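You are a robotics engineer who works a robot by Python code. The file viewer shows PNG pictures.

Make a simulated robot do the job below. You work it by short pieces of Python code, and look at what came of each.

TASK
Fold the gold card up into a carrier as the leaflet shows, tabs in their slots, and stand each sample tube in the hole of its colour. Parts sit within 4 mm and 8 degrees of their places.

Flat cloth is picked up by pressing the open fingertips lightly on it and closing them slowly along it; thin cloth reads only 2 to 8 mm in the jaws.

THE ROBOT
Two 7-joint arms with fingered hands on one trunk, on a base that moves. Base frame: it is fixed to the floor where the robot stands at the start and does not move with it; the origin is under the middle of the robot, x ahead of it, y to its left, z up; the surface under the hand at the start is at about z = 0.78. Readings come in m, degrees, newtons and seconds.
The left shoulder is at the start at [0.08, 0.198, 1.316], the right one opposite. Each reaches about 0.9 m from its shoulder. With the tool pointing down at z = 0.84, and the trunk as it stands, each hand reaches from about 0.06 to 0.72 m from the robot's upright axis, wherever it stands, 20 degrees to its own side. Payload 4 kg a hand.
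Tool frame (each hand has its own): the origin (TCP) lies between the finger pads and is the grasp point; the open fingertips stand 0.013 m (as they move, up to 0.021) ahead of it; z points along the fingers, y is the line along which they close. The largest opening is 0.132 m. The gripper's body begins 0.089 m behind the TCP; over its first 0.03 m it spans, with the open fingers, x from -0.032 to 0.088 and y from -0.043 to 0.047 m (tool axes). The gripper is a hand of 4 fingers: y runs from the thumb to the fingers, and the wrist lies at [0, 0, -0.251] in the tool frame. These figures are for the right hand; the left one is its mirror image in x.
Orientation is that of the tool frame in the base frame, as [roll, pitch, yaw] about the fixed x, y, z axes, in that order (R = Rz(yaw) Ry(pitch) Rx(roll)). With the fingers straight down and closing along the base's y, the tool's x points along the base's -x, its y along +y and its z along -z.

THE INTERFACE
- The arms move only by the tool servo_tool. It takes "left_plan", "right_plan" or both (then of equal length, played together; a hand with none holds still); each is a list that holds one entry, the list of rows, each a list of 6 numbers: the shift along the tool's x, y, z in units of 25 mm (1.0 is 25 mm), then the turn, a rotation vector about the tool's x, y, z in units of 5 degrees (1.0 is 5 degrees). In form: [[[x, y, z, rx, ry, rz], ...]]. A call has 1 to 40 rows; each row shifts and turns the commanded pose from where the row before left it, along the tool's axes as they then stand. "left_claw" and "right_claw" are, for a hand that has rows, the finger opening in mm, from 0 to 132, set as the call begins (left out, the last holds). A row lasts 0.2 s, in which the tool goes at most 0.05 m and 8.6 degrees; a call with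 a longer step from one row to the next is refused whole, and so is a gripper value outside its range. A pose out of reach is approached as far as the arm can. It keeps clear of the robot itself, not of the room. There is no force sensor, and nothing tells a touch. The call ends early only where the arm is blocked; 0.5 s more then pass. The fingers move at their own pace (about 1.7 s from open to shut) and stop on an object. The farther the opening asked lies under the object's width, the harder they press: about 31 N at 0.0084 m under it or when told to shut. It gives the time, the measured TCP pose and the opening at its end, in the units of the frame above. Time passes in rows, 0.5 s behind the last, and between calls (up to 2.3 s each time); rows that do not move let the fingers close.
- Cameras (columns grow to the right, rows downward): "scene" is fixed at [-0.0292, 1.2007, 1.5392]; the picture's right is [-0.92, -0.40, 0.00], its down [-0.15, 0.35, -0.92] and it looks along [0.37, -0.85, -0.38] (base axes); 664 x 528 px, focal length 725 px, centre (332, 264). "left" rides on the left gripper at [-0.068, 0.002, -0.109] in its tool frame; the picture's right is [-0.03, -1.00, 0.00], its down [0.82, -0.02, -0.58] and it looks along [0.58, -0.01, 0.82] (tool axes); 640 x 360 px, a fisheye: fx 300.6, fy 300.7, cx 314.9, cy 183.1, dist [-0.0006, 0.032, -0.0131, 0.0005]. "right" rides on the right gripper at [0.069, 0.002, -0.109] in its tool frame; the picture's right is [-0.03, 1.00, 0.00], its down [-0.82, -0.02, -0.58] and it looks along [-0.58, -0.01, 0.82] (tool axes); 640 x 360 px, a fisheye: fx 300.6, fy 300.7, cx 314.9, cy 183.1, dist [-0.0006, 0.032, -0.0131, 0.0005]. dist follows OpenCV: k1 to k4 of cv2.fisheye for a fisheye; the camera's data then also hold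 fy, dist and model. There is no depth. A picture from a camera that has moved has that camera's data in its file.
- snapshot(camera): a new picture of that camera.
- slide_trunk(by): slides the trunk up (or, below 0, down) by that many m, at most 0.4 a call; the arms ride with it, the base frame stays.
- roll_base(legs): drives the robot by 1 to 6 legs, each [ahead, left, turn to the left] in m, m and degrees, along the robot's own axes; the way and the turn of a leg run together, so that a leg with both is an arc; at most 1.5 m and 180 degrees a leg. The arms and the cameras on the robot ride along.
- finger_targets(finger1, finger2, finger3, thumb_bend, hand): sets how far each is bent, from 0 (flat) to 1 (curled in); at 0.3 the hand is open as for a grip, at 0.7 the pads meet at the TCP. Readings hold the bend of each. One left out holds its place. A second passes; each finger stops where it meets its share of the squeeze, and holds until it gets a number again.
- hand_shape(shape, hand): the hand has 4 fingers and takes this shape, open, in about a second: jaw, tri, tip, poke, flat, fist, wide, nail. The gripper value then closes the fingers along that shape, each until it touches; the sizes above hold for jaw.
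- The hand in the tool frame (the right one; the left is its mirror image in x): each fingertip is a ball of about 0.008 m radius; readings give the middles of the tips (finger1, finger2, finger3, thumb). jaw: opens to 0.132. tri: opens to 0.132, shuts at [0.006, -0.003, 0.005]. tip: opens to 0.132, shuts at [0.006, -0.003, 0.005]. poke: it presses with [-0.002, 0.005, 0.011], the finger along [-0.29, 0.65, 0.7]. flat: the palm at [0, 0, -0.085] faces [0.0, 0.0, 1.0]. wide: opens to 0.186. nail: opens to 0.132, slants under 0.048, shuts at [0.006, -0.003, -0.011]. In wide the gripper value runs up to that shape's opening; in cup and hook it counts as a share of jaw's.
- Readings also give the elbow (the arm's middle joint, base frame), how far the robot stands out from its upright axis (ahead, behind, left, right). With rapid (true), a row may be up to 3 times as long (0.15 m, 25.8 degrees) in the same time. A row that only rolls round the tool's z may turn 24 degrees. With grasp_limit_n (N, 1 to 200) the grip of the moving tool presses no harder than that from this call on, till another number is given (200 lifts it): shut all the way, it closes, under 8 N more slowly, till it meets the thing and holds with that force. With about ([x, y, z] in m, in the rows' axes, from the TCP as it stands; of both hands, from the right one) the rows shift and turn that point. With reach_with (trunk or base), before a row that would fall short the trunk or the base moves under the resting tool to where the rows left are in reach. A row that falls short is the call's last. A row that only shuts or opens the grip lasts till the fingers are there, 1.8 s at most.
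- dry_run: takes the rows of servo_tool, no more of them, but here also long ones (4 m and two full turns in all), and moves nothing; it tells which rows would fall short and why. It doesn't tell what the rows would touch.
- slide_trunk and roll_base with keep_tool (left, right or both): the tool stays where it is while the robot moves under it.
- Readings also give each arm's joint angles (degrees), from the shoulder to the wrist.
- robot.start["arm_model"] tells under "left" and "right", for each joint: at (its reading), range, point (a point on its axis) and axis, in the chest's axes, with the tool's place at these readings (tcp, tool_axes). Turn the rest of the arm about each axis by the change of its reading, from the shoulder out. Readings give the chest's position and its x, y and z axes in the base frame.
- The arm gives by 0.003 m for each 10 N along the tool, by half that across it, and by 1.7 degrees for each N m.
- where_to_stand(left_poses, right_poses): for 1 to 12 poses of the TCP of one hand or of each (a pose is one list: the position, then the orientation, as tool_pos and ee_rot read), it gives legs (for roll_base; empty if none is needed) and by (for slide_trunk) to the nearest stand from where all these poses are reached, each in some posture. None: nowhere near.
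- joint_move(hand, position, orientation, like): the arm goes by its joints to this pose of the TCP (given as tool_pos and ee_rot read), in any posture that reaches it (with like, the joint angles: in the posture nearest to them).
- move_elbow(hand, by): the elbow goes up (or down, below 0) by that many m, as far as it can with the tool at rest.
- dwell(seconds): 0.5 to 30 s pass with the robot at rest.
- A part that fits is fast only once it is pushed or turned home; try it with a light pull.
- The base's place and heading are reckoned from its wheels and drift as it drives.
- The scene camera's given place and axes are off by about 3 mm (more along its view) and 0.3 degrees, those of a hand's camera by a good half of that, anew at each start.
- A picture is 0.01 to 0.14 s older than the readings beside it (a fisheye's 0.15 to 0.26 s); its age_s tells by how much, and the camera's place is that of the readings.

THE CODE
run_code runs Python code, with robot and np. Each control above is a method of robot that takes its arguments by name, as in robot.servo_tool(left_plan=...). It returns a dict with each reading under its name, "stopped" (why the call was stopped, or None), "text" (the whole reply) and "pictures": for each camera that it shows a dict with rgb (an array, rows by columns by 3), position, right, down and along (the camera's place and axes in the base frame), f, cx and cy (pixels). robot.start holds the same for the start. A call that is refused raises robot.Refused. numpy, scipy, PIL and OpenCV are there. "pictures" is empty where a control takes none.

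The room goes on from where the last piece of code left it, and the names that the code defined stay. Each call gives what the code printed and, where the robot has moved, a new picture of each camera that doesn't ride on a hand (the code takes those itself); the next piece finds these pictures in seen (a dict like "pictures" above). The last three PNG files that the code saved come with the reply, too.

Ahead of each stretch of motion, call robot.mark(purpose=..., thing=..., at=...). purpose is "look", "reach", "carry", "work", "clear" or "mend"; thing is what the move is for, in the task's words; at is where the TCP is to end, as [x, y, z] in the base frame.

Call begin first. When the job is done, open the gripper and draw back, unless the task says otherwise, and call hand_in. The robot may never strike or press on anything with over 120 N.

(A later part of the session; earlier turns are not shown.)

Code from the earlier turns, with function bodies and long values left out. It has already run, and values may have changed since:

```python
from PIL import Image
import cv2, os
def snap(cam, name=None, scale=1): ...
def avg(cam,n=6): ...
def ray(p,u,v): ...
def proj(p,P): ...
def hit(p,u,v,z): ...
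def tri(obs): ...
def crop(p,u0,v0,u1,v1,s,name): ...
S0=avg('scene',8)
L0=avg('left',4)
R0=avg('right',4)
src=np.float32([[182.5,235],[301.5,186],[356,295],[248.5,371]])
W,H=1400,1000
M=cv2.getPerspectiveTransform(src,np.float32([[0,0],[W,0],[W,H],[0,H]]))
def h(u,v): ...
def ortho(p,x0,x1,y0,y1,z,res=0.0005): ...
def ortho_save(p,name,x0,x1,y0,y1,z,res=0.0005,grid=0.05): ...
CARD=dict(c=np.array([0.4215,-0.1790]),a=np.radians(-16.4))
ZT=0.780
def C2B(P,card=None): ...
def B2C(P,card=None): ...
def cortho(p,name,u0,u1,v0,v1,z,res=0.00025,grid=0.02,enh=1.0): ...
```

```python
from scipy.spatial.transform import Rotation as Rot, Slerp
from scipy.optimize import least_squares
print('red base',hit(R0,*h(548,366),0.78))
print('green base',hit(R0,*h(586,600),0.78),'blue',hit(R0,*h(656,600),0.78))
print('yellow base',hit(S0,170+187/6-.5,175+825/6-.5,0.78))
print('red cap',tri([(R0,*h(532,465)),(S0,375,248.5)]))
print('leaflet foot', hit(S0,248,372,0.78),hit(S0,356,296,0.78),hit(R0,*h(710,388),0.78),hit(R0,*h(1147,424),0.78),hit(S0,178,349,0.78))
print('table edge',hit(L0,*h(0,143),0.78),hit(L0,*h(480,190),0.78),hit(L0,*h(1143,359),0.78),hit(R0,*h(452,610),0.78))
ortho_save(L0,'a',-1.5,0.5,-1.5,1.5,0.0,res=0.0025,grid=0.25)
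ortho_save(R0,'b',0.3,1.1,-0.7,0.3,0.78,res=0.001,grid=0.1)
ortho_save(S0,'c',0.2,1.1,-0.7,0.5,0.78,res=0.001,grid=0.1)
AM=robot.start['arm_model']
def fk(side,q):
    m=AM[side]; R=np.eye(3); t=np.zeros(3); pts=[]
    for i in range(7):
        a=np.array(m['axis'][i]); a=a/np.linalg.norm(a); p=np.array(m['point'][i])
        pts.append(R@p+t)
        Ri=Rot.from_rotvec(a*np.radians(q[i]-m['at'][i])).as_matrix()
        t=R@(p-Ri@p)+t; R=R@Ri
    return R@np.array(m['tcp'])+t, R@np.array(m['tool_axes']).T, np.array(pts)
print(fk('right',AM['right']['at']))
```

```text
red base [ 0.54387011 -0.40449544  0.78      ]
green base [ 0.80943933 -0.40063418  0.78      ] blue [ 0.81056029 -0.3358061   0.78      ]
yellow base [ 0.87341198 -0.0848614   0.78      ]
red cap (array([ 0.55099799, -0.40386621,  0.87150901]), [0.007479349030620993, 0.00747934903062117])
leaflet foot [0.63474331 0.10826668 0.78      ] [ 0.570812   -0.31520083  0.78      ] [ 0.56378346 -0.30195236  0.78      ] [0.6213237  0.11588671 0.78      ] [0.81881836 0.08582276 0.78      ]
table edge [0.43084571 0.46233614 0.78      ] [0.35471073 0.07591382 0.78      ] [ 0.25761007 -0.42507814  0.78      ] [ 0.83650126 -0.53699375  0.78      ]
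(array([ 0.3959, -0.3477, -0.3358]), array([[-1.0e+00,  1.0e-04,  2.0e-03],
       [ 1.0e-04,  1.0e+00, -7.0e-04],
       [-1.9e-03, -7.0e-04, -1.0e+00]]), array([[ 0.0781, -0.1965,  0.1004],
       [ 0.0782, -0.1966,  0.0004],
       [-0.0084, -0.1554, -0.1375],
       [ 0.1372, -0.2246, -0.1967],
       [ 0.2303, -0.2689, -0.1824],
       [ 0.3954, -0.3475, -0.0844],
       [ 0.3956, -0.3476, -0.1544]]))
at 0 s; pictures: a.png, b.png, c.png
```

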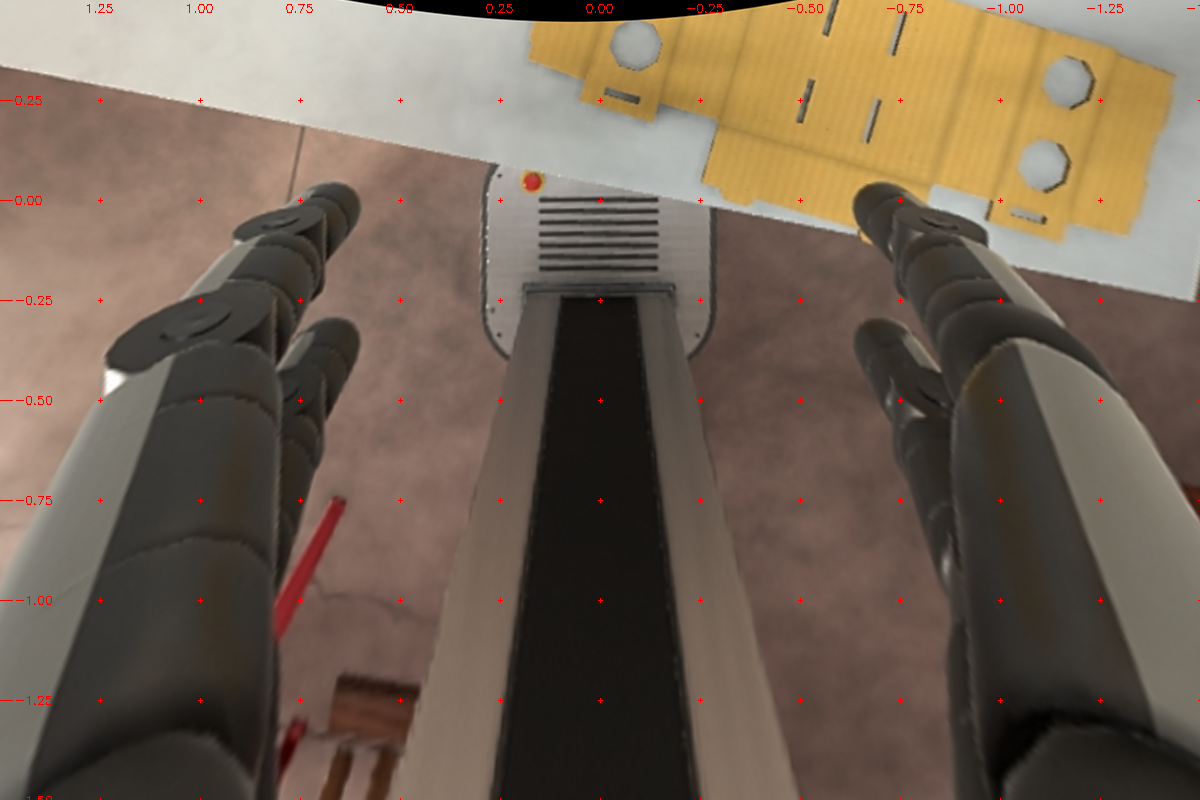

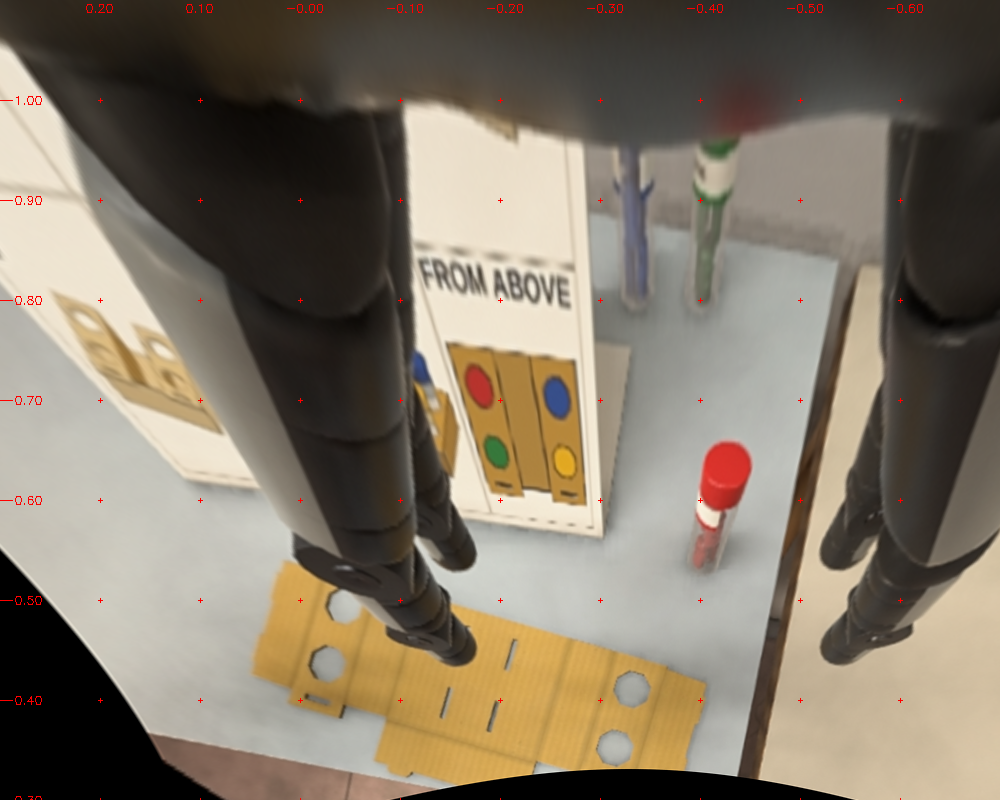

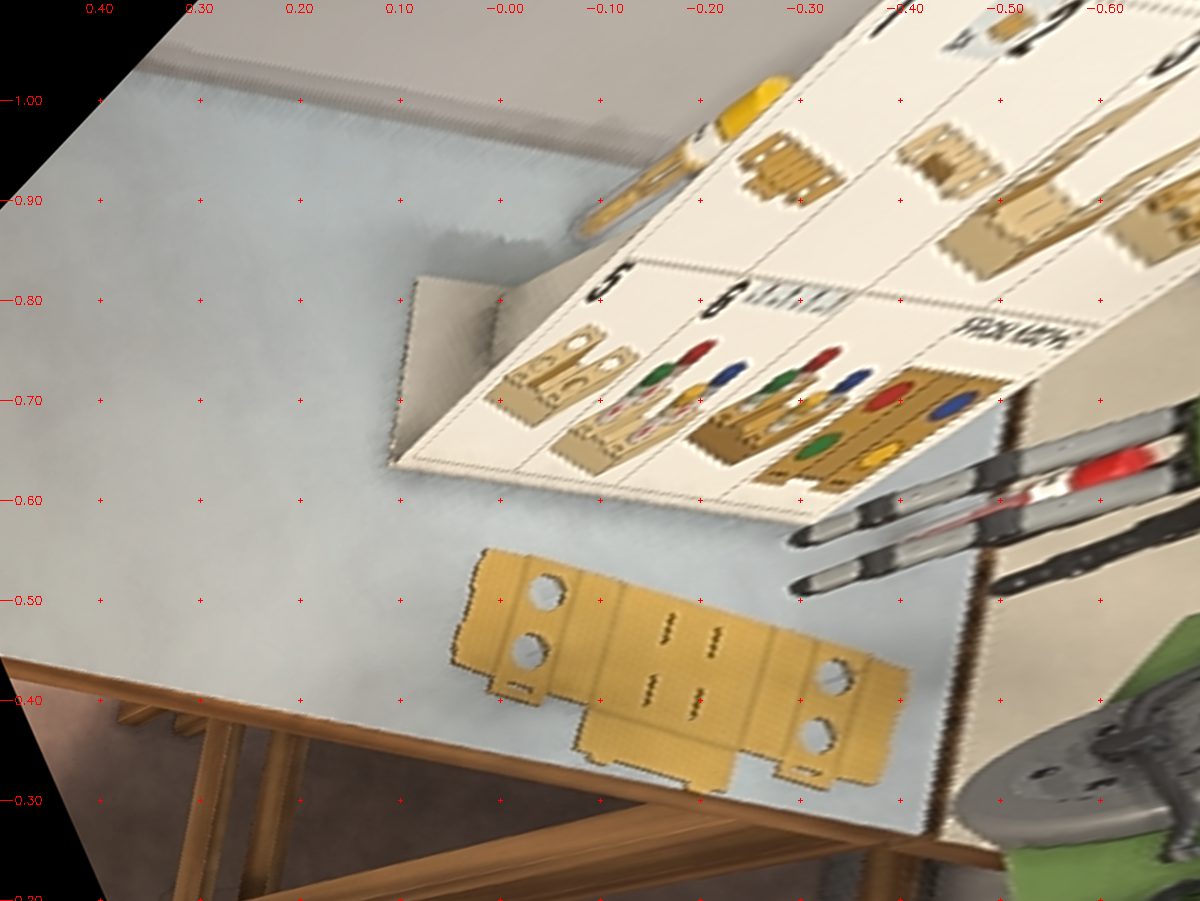

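```python
def ik(side,pos,R,q0,w=0.002):
    m=AM[side]; lo=np.array(m['range'])[:,0]+2; hi=np.array(m['range'])[:,1]-2
    q0=np.clip(np.array(q0,float),lo+1e-3,hi-1e-3)
    def f(q):
        p,Rq,_=fk(side,q)
        return np.r_[(p-pos)*1000,Rot.from_matrix(Rq@R.T).as_rotvec()*200,(q-q0)*w*np.array([1,1,1,1,1,1,.3])]
    s=least_squares(f,q0,bounds=(lo,hi),max_nfev=60)
    return s.x,np.linalg.norm(s.fun[:3]),np.degrees(np.linalg.norm(s.fun[3:6])/200)
def RZX(z,x):
    z=np.array(z,float); z/=np.linalg.norm(z); x=np.array(x,float); x=x-z*(x@z); x/=np.linalg.norm(x)
    return np.stack([x,np.cross(z,x),z],1)
def Rx(d): return Rot.from_euler('x',d,degrees=True).as_matrix()
def Ry(d): return Rot.from_euler('y',d,degrees=True).as_matrix()
def Rz(d): return Rot.from_euler('z',d,degrees=True).as_matrix()
RD=RZX([0,0,-1],[-1,0,0])
np.set_printoptions(precision=4,suppress=True,linewidth=170)
def follow(side,poses,q,D,H,n=4,show=True):
    out=[]; p0,R0_,_=fk(side,q)
    for p,R in poses:
        p=np.array(p)+np.array([D,0,0.78-H]); sl=Slerp([0,1],Rot.from_matrix([R0_,R]))
        worst=0
        for t in np.linspace(0,1,n+1)[1:]:
            q,e,er=ik(side,p0+(p-p0)*t,sl(t).as_matrix(),q); worst=max(worst,e+er)
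        p0,R0_=p,R; out.append(q)
        if show: print('  ',side,np.round(q),'err %.1f %.1f worst %.1f'%(e,er,worst))
    return out
RH=Ry(-90)@RD   # horizontal forward, tool x down
print(RH)
for D,H in ((0.55,1.25),(0.58,1.2)):
    print(D,H)
    follow('right',[([-0.1,0,-0.01],Ry(-50)@RD),([-0.06,0,0.035],Ry(-50)@RD),([-0.075,-0.15,0],Rx(90)@RH),([-0.075,-0.13,0.05],Rx(45)@RH),([-0.075,-0.078,0.072],RH),([-0.075,-0.055,0.05],Rx(-75)@RH)],AM['right']['at'],D,H)
    follow('left',[([0.085,0,0.015],RD),([0.015,0,0.015],RD),([-0.075,0.15,0],Rx(-90)@RH),([-0.075,0.13,0.05],Rx(-45)@RH),([-0.075,0.078,0.072],RH),([-0.075,0.055,0.05],Rx(75)@RH)],AM['left']['at'],D,H)
```

```text
[[-0.  0.  1.]
 [ 0.  1.  0.]
 [-1.  0. -0.]]
0.55 1.25
   right [-48. -35.  42.  86. 120.  72. 127.] err 0.0 0.0 worst 0.0
   right [-42. -31.  45.  87. 124.  76. 115.] err 0.0 0.0 worst 0.0
   right [ -8. -23. -12. 123. 162.  21. 170.] err 29.5 27.4 worst 56.9
   right [ -5. -24. -12. 115. 162. -11. 158.] err 15.4 9.1 worst 41.7
   right [-13. -24. -12. 120. 162.  -3. 110.] err 23.6 14.2 worst 37.9
   right [-15. -22. -12. 115. 162.  -5.  36.] err 27.8 17.1 worst 45.0
   left [ -20.   46.   18.   24.  146.  107. -104.] err 0.0 0.0 worst 0.0
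   left [ -22.   19.   40.   39.  138.  122. -110.] err 0.0 0.0 worst 0.0
   left [ -0. -22. -12. 103. 162. -22.  28.] err 14.0 8.2 worst 22.2
   left [ -5. -24. -12. 115. 162. -11. -22.] err 15.7 9.2 worst 24.9
   left [-13. -24. -12. 120. 162.  -3. -70.] err 23.9 14.4 worst 38.2
   left [-45. -15. -13. 107.  65.  53. -74.] err 0.0 0.0 worst 0.0
0.58 1.2
   right [-43. -30.  40.  93. 123.  79. 114.] err 0.0 0.0 worst 0.0
   right [-38. -25.  44.  92. 126.  84. 104.] err 0.0 0.0 worst 0.0
   right [ -8. -19. -12. 127. 162.  27. 170.] err 25.0 22.9 worst 47.9
   right [ -9. -21. -12. 124. 142.   6. 170.] err 11.2 7.2 worst 32.8
   right [-34. -16. -12. 121.  84.  40. 165.] err 0.0 0.0 worst 17.9
   right [-39. -13. -14. 116.  77.  45.  94.] err 0.0 0.0 worst 0.0
   left [ -19.   60.    8.   20.  146.  108. -106.] err 0.0 0.0 worst 0.0
   left [ -21.   28.   37.   37.  134.  129. -115.] err 0.0 0.0 worst 0.0
   left [ -3. -20. -12. 112. 162. -10.  23.] err 10.6 6.7 worst 17.3
   left [-21. -20. -12. 119.  77.  25.  46.] err 0.0 0.0 worst 19.2
   left [-35. -17. -10. 120.  84.  40. -15.] err 0.0 0.0 worst 0.0
   left [-39. -14. -11. 114.  77.  46. -86.] err 0.0 0.0 worst 0.0
at 0 s; pictures: none, as the robot has not moved
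```

```python
def solve(side,p,R,q,D,H):
    return ik(side,np.array(p)+np.array([D,0,0.78-H]),R,q)
for D,H in ((0.50,1.316),(0.53,1.316),(0.53,1.28)):
    print(D,H)
    q,e,er=solve('right',[-0.075,-0.078,0.072],RH,[-40,-20,20,70,30,60,170],D,H); print(np.round(q),e,er)
    for sg,side,seed in ((-1,'right',[-40,-20,20,70,30,60,0]),(1,'left',[-40,-20,20,70,30,60,0])):
      for flip in (0,180):
        print(side,'flip',flip)
        Rb=RH@Rz(flip)
        q,e,er=solve(side,[-0.075,sg*0.078,0.072],Rb,seed,D,H)
        if e>1: q,e,er=solve(side,[-0.075,sg*0.078,0.072],Rb,np.array(seed)+[0,0,0,0,0,0,150],D,H)
        if e>1: q,e,er=solve(side,[-0.075,sg*0.078,0.072],Rb,np.array(seed)+[0,0,0,0,0,0,-150],D,H)
        print('   mid',np.round(q),round(e,1))
        follow(side,[([-0.075,sg*0.15,0],Rx(-90*sg)@Rb)],q,D,H)
        follow(side,[([-0.075,sg*0.055,0.05],Rx(75*sg)@Rb)],q,D,H)
    follow('left',[([0.085,0,0.015],RD),([0.015,0,0.015],RD)],AM['left']['at'],D,H)
```

```text
0.5 1.316
[-57. -20. -12. 107.  68.  72. 170.] 12.326839339645714 7.704670057107429
right flip 0
   mid [ -51.  -38.   24.   80.   54.   65. -167.] 0.0
   right [-26. -32.  14.  68.  23.  54. -42.] err 0.0 0.0 worst 0.0
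   right [ -18.  -24.  -12.  100.   -6.   28. -170.] err 32.2 17.5 worst 49.7
right flip 180
   mid [-51. -37.  22.  81.  54.  65.  13.] 0.0
   right [-26. -28.   6.  74.  24.  53. 137.] err 0.0 0.0 worst 0.0
   right [-56. -31.  20.  74.  53.  71. -63.] err 0.0 0.0 worst 0.0
left flip 0
   mid [-52. -37.  22.  81.  54.  65.  12.] 0.0
   left [-27. -30.  11.  70.  25.  54. 137.] err 0.0 0.0 worst 0.0
   left [-56. -31.  20.  74.  54.  71. -63.] err 0.0 0.0 worst 0.0
left flip 180
   mid [ -52.  -38.   24.   79.   54.   65. -168.] 0.0
   left [-27. -32.  14.  68.  24.  54. -43.] err 0.0 0.0 worst 0.0
   left [ -18.  -24.  -12.  100.   -6.   28. -170.] err 32.4 17.7 worst 50.1
   left [ -21.   30.   26.   29.  148.  103. -101.] err 0.0 0.0 worst 0.0
   left [ -24.    8.   42.   43.  143.  113. -103.] err 0.0 0.0 worst 0.0
0.53 1.316
[-49. -17. -12. 107.  72.  61. 170.] 12.517972672189758 8.612206486797069
right flip 0
   mid [ -44.  -35.   25.   77.   52.   57. -163.] 0.0
   right [-21. -28.  14.  66.  18.  50. -37.] err 0.0 0.0 worst 0.0
   right [ -17.  -19.  -12.   97.   -5.   26. -170.] err 28.5 16.7 worst 45.2
right flip 180
   mid [-44. -34.  23.  78.  52.  56.  17.] 0.0
   right [-21. -27.  12.  67.  19.  49. 143.] err 0.0 0.0 worst 0.0
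   right [-49. -29.  21.  71.  52.  63. -59.] err 0.0 0.0 worst 0.0
left flip 0
   mid [-44. -34.  22.  79.  53.  57.  17.] 0.0
   left [-21. -27.  12.  67.  19.  49. 142.] err 0.0 0.0 worst 0.0
   left [-49. -28.  21.  72.  52.  63. -59.] err 0.0 0.0 worst 0.0
left flip 180
   mid [ -44.  -35.   25.   77.   52.   57. -163.] 0.0
   left [-21. -28.  14.  66.  19.  50. -38.] err 0.0 0.0 worst 0.0
   left [ -17.  -19.  -12.   97.   -5.   26. -170.] err 28.7 16.8 worst 45.5
   left [-20.  44.  13.  23. 151.  96. -99.] err 0.0 0.0 worst 0.0
   left [ -23.   17.   34.   40.  144.  111. -103.] err 0.0 0.0 worst 0.0
0.53 1.28
[-47. -19. -12. 113.  73.  58. 170.] 7.9533185232498225 5.548281093023031
right flip 0
   mid [ -44.  -40.   29.   83.   58.   54. -169.] 0.0
   right [-21. -35.  18.  75.  24.  43. -41.] err 0.0 0.0 worst 0.0
   right [ -17.  -22.  -12.  106.   -3.   20. -170.] err 28.4 16.5 worst 44.9
right flip 180
   mid [-44. -39.  26.  85.  58.  54.  10.] 0.0
   right [-21. -32.  12.  79.  25.  42. 138.] err 0.0 0.0 worst 0.0
   right [-49. -34.  25.  79.  57.  60. -65.] err 0.0 0.0 worst 0.0
left flip 0
   mid [-44. -39.  26.  85.  58.  54.  10.] 0.0
   left [-21. -33.  14.  77.  26.  43. 138.] err 0.0 0.0 worst 0.0
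   left [-49. -34.  25.  79.  57.  61. -65.] err 0.0 0.0 worst 0.0
left flip 180
   mid [ -44.  -40.   29.   83.   58.   54. -170.] 0.0
   left [-21. -35.  18.  75.  25.  43. -42.] err 0.0 0.0 worst 0.0
   left [ -17.  -22.  -12.  106.   -3.   20. -170.] err 28.7 16.7 worst 45.3
   left [ -20.   39.   22.   26.  147.  105. -103.] err 0.0 0.0 worst 0.0
   left [ -23.   14.   41.   41.  140.  118. -107.] err 0.0 0.0 worst 0.0
at 0 s; pictures: none, as the robot has not moved
```

```python
ST={}
def upd(r):
    for k,v in r.items():
        if k not in('pictures','text'): ST[k]=v
    return r
upd(robot.start)
def meas(side):
    return np.array(ST[side+'_tool_pos'],float), Rot.from_euler('xyz',ST[side+'_ee_rot'],degrees=True).as_matrix()
def tipsB(side):
    p,R=meas(side); return p+np.array(ST[side+'_fingertips'])@R.T
def show(sides=('left','right')):
    print('t',ST['time_s'],'stopped',ST.get('stopped'),'robot',ST['robot x, y, heading'],'chest',ST['chest position'])
    for s in sides:
        p,R=meas(s)
        print(s,'card mm',np.round(B2C(p)*1000,1),'rot',ST[s+'_ee_rot'],'w',ST[s+'_width'],'q',ST[s+'_joint angles'])
        print('    tips',np.round(B2C(tipsB(s))*1000,1).tolist())
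CARD0=dict(CARD)
robot.mark(purpose='reach',thing='gold card',at=[0.426,-0.180,0.80])
d=Rz(5.5)[:2,:2]@np.array([-0.1593,-0.0597])
r=upd(robot.roll_base(legs=[[float(d[0]),float(d[1]),-11.0]]))
print(r['text']); show()
L1=avg('left',2); R1=avg('right',2)
Image.fromarray(np.vstack([L1['rgb'],R1['rgb']])).resize((1280,1440),Image.BICUBIC).save('a.png')
```

```text
time_s: 2.1
left_tool_pos: [0.2201, -0.1405, 0.9781]
left_ee_rot: [179.9, -0.1, 168.9]
left_width: 0.1321
left_shape: jaw
left_bend: [0.3, 0.3, 0.3, 0.3]
left_fingertips: [[-0.0178, 0.0739, 0.0048], [0.0184, 0.0738, 0.0045], [0.0175, -0.0739, 0.0054], [-0.0182, -0.0735, 0.006]]
left_joint angles: [-33.2, -30.5, 92.3, 55.3, 109.0, 160.4, -127.7]
left_elbow: [0.0154, 0.0593, 1.1224]
right_tool_pos: [0.1642, -0.4803, 0.9788]
right_ee_rot: [179.9, -0.2, 168.8]
right_width: 0.1322
right_shape: jaw
right_bend: [0.3, 0.3, 0.3, 0.3]
right_fingertips: [[0.0176, 0.074, 0.0054], [-0.0183, 0.0737, 0.0051], [-0.0181, -0.0733, 0.0048], [0.0169, -0.0734, 0.0051]]
right_joint angles: [25.5, -34.8, 92.6, 60.2, 105.8, 163.9, -9.7]
right_elbow: [-0.0638, -0.31, 1.1195]
trunk travel left (down, up): [-0.725, 0.115]
robot x, y, heading: [-0.1589, -0.0605, -11.1]
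stands out: [0.483, 0.275, 0.322, 0.432]
chest position: [-0.1597, -0.062, 1.3154]
chest axes: [[0.9811, -0.1933, -0.0002], [0.1933, 0.9811, 0.0011], [0.0, -0.0011, 1.0]]
t 2.1 stopped None robot [-0.1589, -0.0605, -11.1] chest [-0.1597, -0.062, 1.3154]
left card mm [-204.1  -19.9  198.1] rot [179.9, -0.1, 168.9] w 0.1321 q [-33.2, -30.5, 92.3, 55.3, 109.0, 160.4, -127.7]
    tips [[-193.2, 55.3, 193.4], [-229.2, 51.9, 193.8], [-214.7, -95.1, 192.6], [-179.2, -91.4, 191.9]]
right card mm [-161.8 -361.7  198.8] rot [179.9, -0.2, 168.8] w 0.1322 q [25.5, -34.8, 92.6, 60.2, 105.8, 163.9, -9.7]
    tips [[-186.0, -289.6, 193.6], [-150.2, -286.6, 193.8], [-137.1, -433.0, 193.8], [-172.0, -436.3, 193.6]]
at 2 s; pictures: scene, a.png
```

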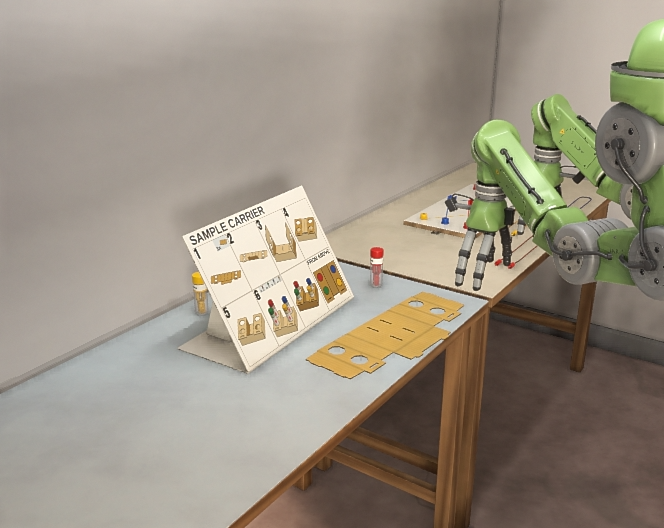

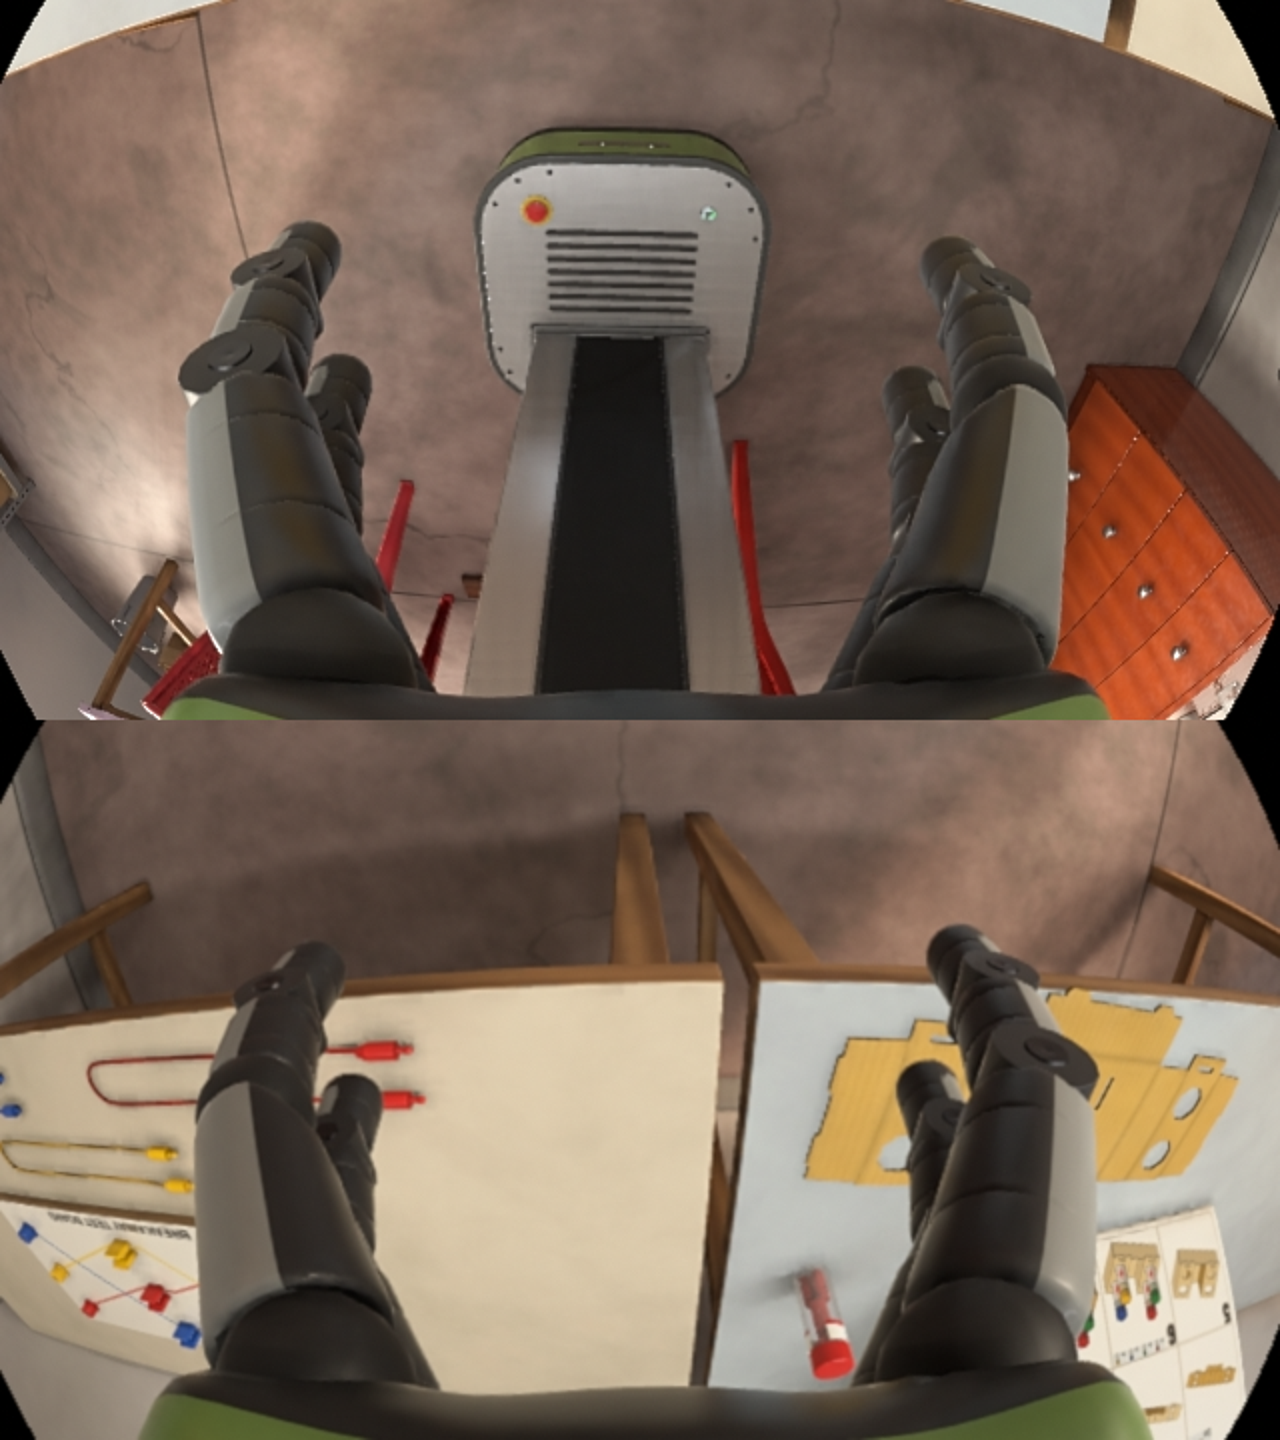

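```python
from scipy.interpolate import PchipInterpolator, CubicSpline
NV=np.array([np.cos(np.radians(-11)),np.sin(np.radians(-11))]); TV=np.array([-NV[1],NV[0]])
CT=dict(c=NV*0.3757+TV*(-0.09),a=np.radians(-11.0))
CMD={s:meas(s) for s in ('left','right')}
def cpose(u,v,z,R,card=None):
    card=card or CARD
    return C2B(np.array([u,v,z])/1000.,card), Rz(np.degrees(card['a']))@R
def ease(t,a=0.25):
    # trapezoid speed profile
    t=np.asarray(t,float); vmax=1/(1-a)
    return np.where(t<a,0.5*vmax*t*t/a,np.where(t>1-a,1-0.5*vmax*(1-t)**2/a,vmax*(t-a/2)))
def through(poses,vlin=0.03,vang=7.5):
    """smooth curve through poses; returns f(s), and its length in rows"""
    P=np.array([p for p,R in poses]); Rs=Rot.from_matrix([R for p,R in poses])
    d=np.maximum(np.linalg.norm(np.diff(P,axis=0),axis=1)/vlin,np.degrees((Rs[:-1].inv()*Rs[1:]).magnitude())/vang)+1e-6
    s=np.r_[0,np.cumsum(d)]; L=s[-1]; s=s/L
    fp=PchipInterpolator(s,P); fr=Slerp(s,Rs)
    return (lambda t:(fp(np.clip(t,0,1)),fr(np.clip(t,0,1)).as_matrix())),L
def rows_of(start,seq):
    p,R=start; out=[]
    for p2,R2 in seq:
        out.append([float(x) for x in np.r_[R.T@(p2-p)/0.025,np.degrees(Rot.from_matrix(R.T@R2).as_rotvec())/5]]); p,R=p2,R2
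    return out
def plan(left=None,right=None,vlin=0.03,vang=7.5,n=None,a=0.2,hold=0):
    fs={s:through([CMD[s]]+list(w),vlin,vang) for s,w in (('left',left),('right',right)) if w}
    n=n or max(2,int(np.ceil(max(L for f,L in fs.values())/(1-a))))
    ts=ease(np.arange(1,n+1)/n,a)
    return {s:[f(t) for t in ts]+[f(1.0)]*hold for s,(f,L) in fs.items()}
def sim(pl,every=3):
    for s,seq in pl.items():
        q=np.array(ST[s+'_joint angles']); A=Rz(ST['robot x, y, heading'][2]); c=np.array(ST['chest position'])
        for i,(p,R) in enumerate(seq):
            q,e,er=ik(s,A.T@(p-c),A.T@R,q)
            if i%every==0 or i==len(seq)-1 or e>1: print(s,i,np.round(q),round(e,1),round(er,1))
def dry(pl):
    kw={s+'_plan':[rows_of(CMD[s],seq)] for s,seq in pl.items()}
    print(len(list(pl.values())[0]),'rows;',robot.dry_run(**kw)['text'])
def run(pl,quiet=False,**kw):
    n=len(list(pl.values())[0])
    for i in range(0,n,40):
        args={s+'_plan':[rows_of(CMD[s],seq[i:i+40])] for s,seq in pl.items()}
        r=upd(robot.servo_tool(**args,**kw))
        for s,seq in pl.items(): CMD[s]=seq[i:i+40][-1]
        if r['stopped']: print('STOPPED',r['stopped']); print(r['text']); break
    if not quiet:
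        show(tuple(pl))
        for s in pl:
            p,R=meas(s); print(s,'meas-cmd mm',np.round((B2C(p)-B2C(CMD[s][0]))*1000,1),'deg',np.round(np.degrees(Rz(-np.degrees(CARD['a']))@Rot.from_matrix(R@CMD[s][1].T).as_rotvec()),1))
    return r
def TR(tilt,roll): return Ry(-tilt)@RD@Rz(roll)
print(B2C(CMD['right'][0],CT))
for sg in (1,-1):
    pl=plan(right=[cpose(-150,-260,170,TR(10,sg*60),CT),cpose(-160,-130,90,TR(30,sg*120),CT),cpose(-150,0,-30,TR(50,sg*180),CT)],
        left=[cpose(-60,-5,120,RD),cpose(5,0,45,RD)],vang=8)
    sim({'right':pl['right']},4); dry(pl)
```

```text
[-0.1229 -0.3501  0.1988]
right 0 [ 25. -35.  93.  59. 108. 162.  -7.] 0.5 0.2
right 4 [ 24. -40.  91.  68. 110. 161.  11.] 0.0 0.0
right 8 [ 19. -46.  78.  89. 118. 154.  54.] 0.0 0.0
right 12 [ 10. -48.  60. 109. 134. 136. 107.] 0.0 0.0
right 16 [ -9. -46.  35. 125. 144. 108. 170.] 0.0 0.0
right 17 [-11. -20.  -4. 145. 138. 119. 170.] 9.4 4.8
right 18 [-11. -14.  -8. 145. 134. 127. 170.] 22.6 11.5
right 19 [ -9. -10. -11. 145. 135. 132. 170.] 35.7 17.5
right 20 [-26.  -1. -12. 142.  99. 161. 170.] 50.7 22.7
right 21 [-24.  -0. -12. 140. 101. 162. 170.] 63.3 28.1
right 22 [-20.   1. -12. 138. 106. 162. 170.] 77.8 34.3
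right 23 [-17.   2. -12. 136. 110. 162. 170.] 93.5 41.0
right 24 [-14.   2. -12. 134. 115. 162. 170.] 108.9 47.3
right 25 [-11.   3. -12. 133. 118. 162. 170.] 122.2 52.5
right 26 [ -8.   3. -12. 131. 121. 162. 170.] 133.0 56.5
right 27 [ -7.   3. -12. 130. 124. 162. 170.] 141.1 59.3
right 28 [ -5.   3. -12. 129. 125. 162. 170.] 146.1 60.9
right 29 [ -5.   3. -12. 129. 126. 162. 170.] 147.9 61.5
30 rows; right hand would fall short: row 18, 19, 20, 21, 22, 23, 24, 25, 26, 27, 28, 29 (row 18: joint 4, 7 at its end (1 is at the shoulder); short by 0.012 m and 4.0 degrees; another posture of the arm reaches the last pose; with reach_with the robot looks for a place from which the rows are in reach)
left fingertips at the last pose, as now bent (base frame): [[0.465, -0.114, 0.821], [0.431, -0.104, 0.821], [0.389, -0.246, 0.821], [0.423, -0.256, 0.821]]
right fingertips at the last pose, as now bent (base frame): [[0.205, -0.206, 0.76], [0.183, -0.202, 0.733], [0.211, -0.057, 0.733], [0.233, -0.061, 0.76]]
right 0 [ 25. -35.  93.  59. 108. 162.  -8.] 0.4 0.1
right 4 [ 23. -41.  91.  69. 110. 159. -19.] 0.0 0.0
right 8 [ 17. -48.  80.  89. 119. 150. -34.] 0.0 0.0
right 12 [  5. -52.  65. 107. 131. 132. -39.] 0.0 0.0
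right 16 [-15. -55.  50. 115. 140. 104. -35.] 0.0 0.0
right 20 [-39. -52.  41. 109. 131.  86. -29.] 0.0 0.0
right 24 [-58. -42.  35.  93. 116.  79. -28.] 0.0 0.0
right 28 [-63. -35.  31.  83. 109.  74. -29.] 0.0 0.0
right 29 [-63. -34.  31.  82. 109.  73. -29.] 0.0 0.0
30 rows; right hand would fall short: row 6 (row 6: the arm would meet the robot's body; short by 0.01 m and 6.0 degrees; another posture of the arm reaches the last pose; with reach_with the robot looks for a place from which the rows are in reach)
left fingertips at the last pose, as now bent (base frame): [[0.465, -0.114, 0.821], [0.431, -0.104, 0.821], [0.389, -0.246, 0.821], [0.423, -0.256, 0.821]]
right fingertips at the last pose, as now bent (base frame): [[0.205, -0.206, 0.76], [0.183, -0.202, 0.733], [0.211, -0.056, 0.733], [0.233, -0.061, 0.76]]
at 2 s; pictures: scene
```

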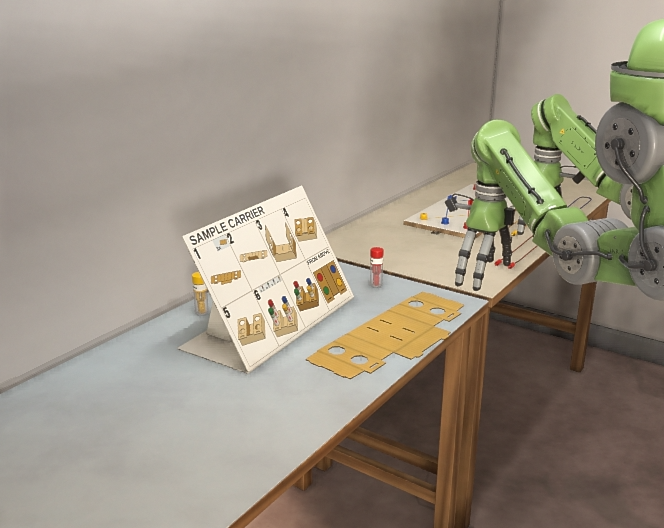

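```python
pl=plan(right=[cpose(-105,-300,150,TR(22,-45),CT),cpose(-135,-170,80,TR(40,-110),CT),cpose(-150,0,-30,TR(50,-180),CT)],
        left=[cpose(-60,-5,120,RD),cpose(5,0,45,RD)],vang=6.8)
sim({'right':pl['right']},4); dry(pl)
for i in range(0,len(pl['right']),3): print(np.round(B2C(pl['right'][i][0],CT)*1000),np.round(B2C(pl['left'][i][0],CT)*1000))
```

```text
right 0 [ 25. -34.  93.  59. 108. 162.  -8.] 0.0 0.0
right 4 [ 24. -35.  84.  72. 115. 154. -10.] 0.0 0.0
right 8 [ 22. -38.  68.  92. 135. 134. -13.] 0.0 0.0
right 12 [ 18. -45.  56. 106. 150. 112. -21.] 0.0 0.0
right 16 [  6. -52.  45. 115. 155.  89. -26.] 0.0 0.0
right 20 [-11. -56.  37. 116. 153.  68. -26.] 0.0 0.0
right 24 [-37. -52.  34. 108. 130.  68. -18.] 0.0 0.0
right 28 [-56. -42.  31.  94. 115.  73. -23.] 0.0 0.0
right 32 [-63. -34.  29.  85. 110.  74. -29.] 0.0 0.0
right 34 [-63. -33.  29.  84. 109.  74. -29.] 0.0 0.0
35 rows; right hand would fall short: row 16, 18, 19, 20, 21, 22 (row 16: the arm would meet the robot's body; short by 0.008 m and 3.0 degrees; another posture of the arm reaches the last pose; with reach_with the robot looks for a place from which the rows are in reach)
left fingertips at the last pose, as now bent (base frame): [[0.465, -0.114, 0.821], [0.431, -0.104, 0.821], [0.389, -0.246, 0.821], [0.423, -0.256, 0.821]]
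right fingertips at the last pose, as now bent (base frame): [[0.205, -0.206, 0.76], [0.182, -0.202, 0.732], [0.21, -0.057, 0.732], [0.233, -0.061, 0.76]]
[-123. -350.  198.] [-132.   -6.  198.]
[-118. -345.  192.] [-122.   -6.  195.]
[-109. -330.  176.] [-100.   -5.  187.]
[-104. -308.  156.] [-74.  -5. 175.]
[-109. -280.  137.] [-48.  -5. 162.]
[-119. -242.  117.] [-25.  -5. 147.]
[-129. -199.   96.] [ -2.  -5. 131.]
[-138. -155.   71.] [ 19.  -5. 114.]
[-144. -109.   43.] [39. -5. 95.]
[-147.  -61.   11.] [57. -5. 73.]
[-149.  -20.  -16.] [71. -6. 54.]
[-150.   -1.  -29.] [77. -6. 46.]
at 2 s; pictures: scene
```

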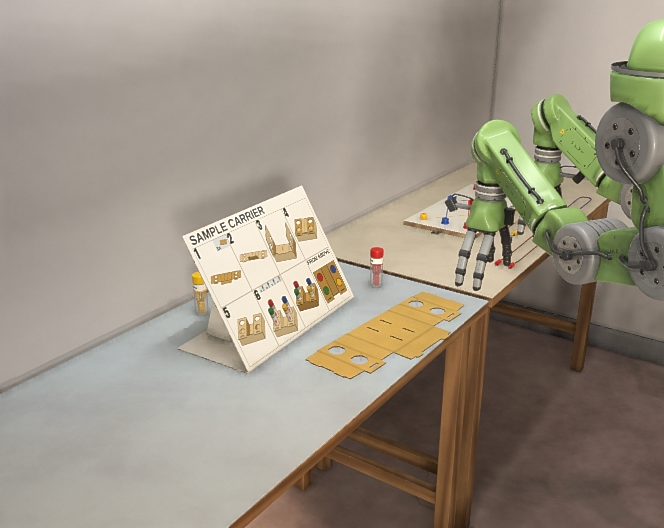

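```python
def mk():
    return plan(right=[cpose(-85,-290,130,TR(15,-45),CT),cpose(-90,-150,60,TR(28,-110),CT),cpose(-138,0,-30,TR(50,-180),CT)],
        left=[cpose(-60,-5,120,RD),cpose(5,0,45,RD)],vang=7.5)
pl=mk()
sim({'right':pl['right']},4); dry(pl)
for i in range(0,len(pl['right']),3): print(np.round(B2C(pl['right'][i][0],CT)*1000),np.round(B2C(pl['left'][i][0],CT)*1000))
```

```text
right 0 [ 25. -34.  93.  59. 108. 162.  -8.] 0.0 0.0
right 4 [ 23. -33.  82.  70. 117. 153. -10.] 0.0 0.0
right 8 [ 18. -34.  66.  85. 136. 132. -15.] 0.0 0.0
right 12 [  8. -39.  58.  94. 144. 113. -23.] 0.0 0.0
right 16 [ -6. -42.  51.  98. 147.  97. -31.] 0.0 0.0
right 20 [-24. -44.  44.  97. 141.  82. -33.] 0.0 0.0
right 24 [-44. -41.  39.  90. 125.  73. -29.] 0.0 0.0
right 28 [-58. -36.  35.  81. 113.  71. -29.] 0.0 0.0
right 31 [-61. -35.  34.  79. 110.  71. -30.] 0.0 0.0
32 rows; every row is in reach
left fingertips at the last pose, as now bent (base frame): [[0.465, -0.114, 0.821], [0.431, -0.104, 0.821], [0.389, -0.246, 0.821], [0.423, -0.256, 0.821]]
right fingertips at the last pose, as now bent (base frame): [[0.217, -0.209, 0.76], [0.195, -0.204, 0.733], [0.223, -0.059, 0.733], [0.246, -0.063, 0.76]]
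[-122. -350.  198.] [-132.   -6.  198.]
[-113. -341.  184.] [-120.   -6.  194.]
[ -95. -318.  157.] [-94.  -5. 184.]
[ -85. -287.  128.] [-66.  -5. 171.]
[ -82. -245.  103.] [-39.  -5. 156.]
[ -84. -196.   82.] [-13.  -5. 139.]
[ -91. -147.   58.] [ 11.  -5. 121.]
[-101. -102.   33.] [ 33.  -5. 101.]
[-115.  -56.    6.] [54. -5. 78.]
[-130.  -18.  -18.] [70. -6. 56.]
[-137.   -1.  -29.] [77. -6. 46.]
at 2 s; pictures: scene
```

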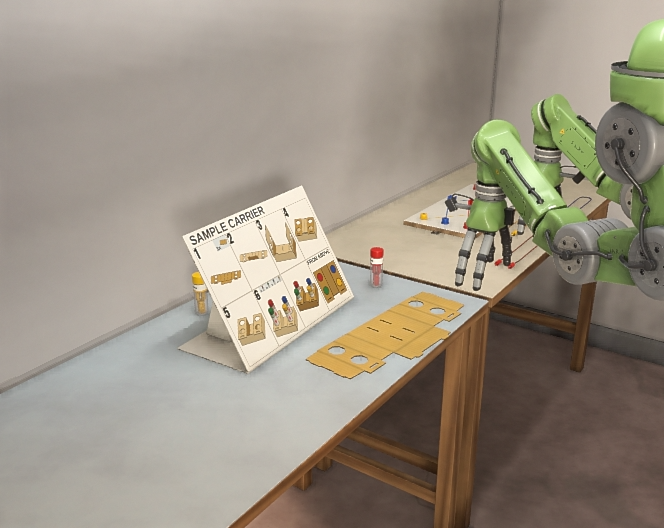

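```python
robot.mark(purpose='reach',thing='gold card',at=[float(x) for x in pl['left'][-1][0]])
r=run(pl,left_claw=100,right_claw=30)
def both(name='a',n=2,s=2):
    global Lp,Rp
    Lp=avg('left',n); Rp=avg('right',n)
    Image.fromarray(np.vstack([Lp['rgb'],Rp['rgb']])).resize((640*s,720*s),Image.BICUBIC).save(name+'.png')
both()
L2,R2=Lp,Rp
cortho(L2,'b',-0.14,0.08,-0.17,0.17,0.0015,enh=1.3)
S2=avg('scene',3); crop(S2,295,170,555,400,5,'c')
print(ST['left_fingertips'],ST['right_fingertips'])
```

```text
t 9.7 stopped None robot [-0.1587, -0.0604, -11.1] chest [-0.1571, -0.0621, 1.3097]
left card mm [ 5.7  0.7 45.8] rot [179.9, -0.1, 163.6] w 0.0979 q [-21.3, 30.8, 28.8, 31.0, 144.2, 110.3, -109.7]
    tips [[23.1, 59.1, 40.9], [-11.6, 58.7, 40.8], [-11.6, -57.3, 40.7], [23.2, -57.0, 41.3]]
right card mm [-210.7  -14.3  -30.8] rot [179.9, -50.2, -10.9] w 0.0296 q [-61.6, -36.3, 35.1, 80.0, 109.6, 71.8, -29.9]
    tips [[-193.0, -35.8, -20.4], [-216.5, -37.8, -47.6], [-220.5, 7.8, -48.0], [-197.6, 10.3, -20.3]]
left meas-cmd mm [0.7 0.7 0.8] deg [ 0.1  0.1 -0. ]
right meas-cmd mm [-1.   0.2 -0.8] deg [-0.  -0.2  0. ]
[[-0.0174, 0.0583, 0.005], [0.0173, 0.0579, 0.0051], [0.0173, -0.0581, 0.005], [-0.0175, -0.0578, 0.0044]] [[0.018, 0.0231, 0.0054], [-0.018, 0.0229, 0.0047], [-0.0181, -0.0229, 0.0051], [0.0179, -0.0232, 0.0051]]
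at 10 s; pictures: scene, a.png, b.png, c.png
```

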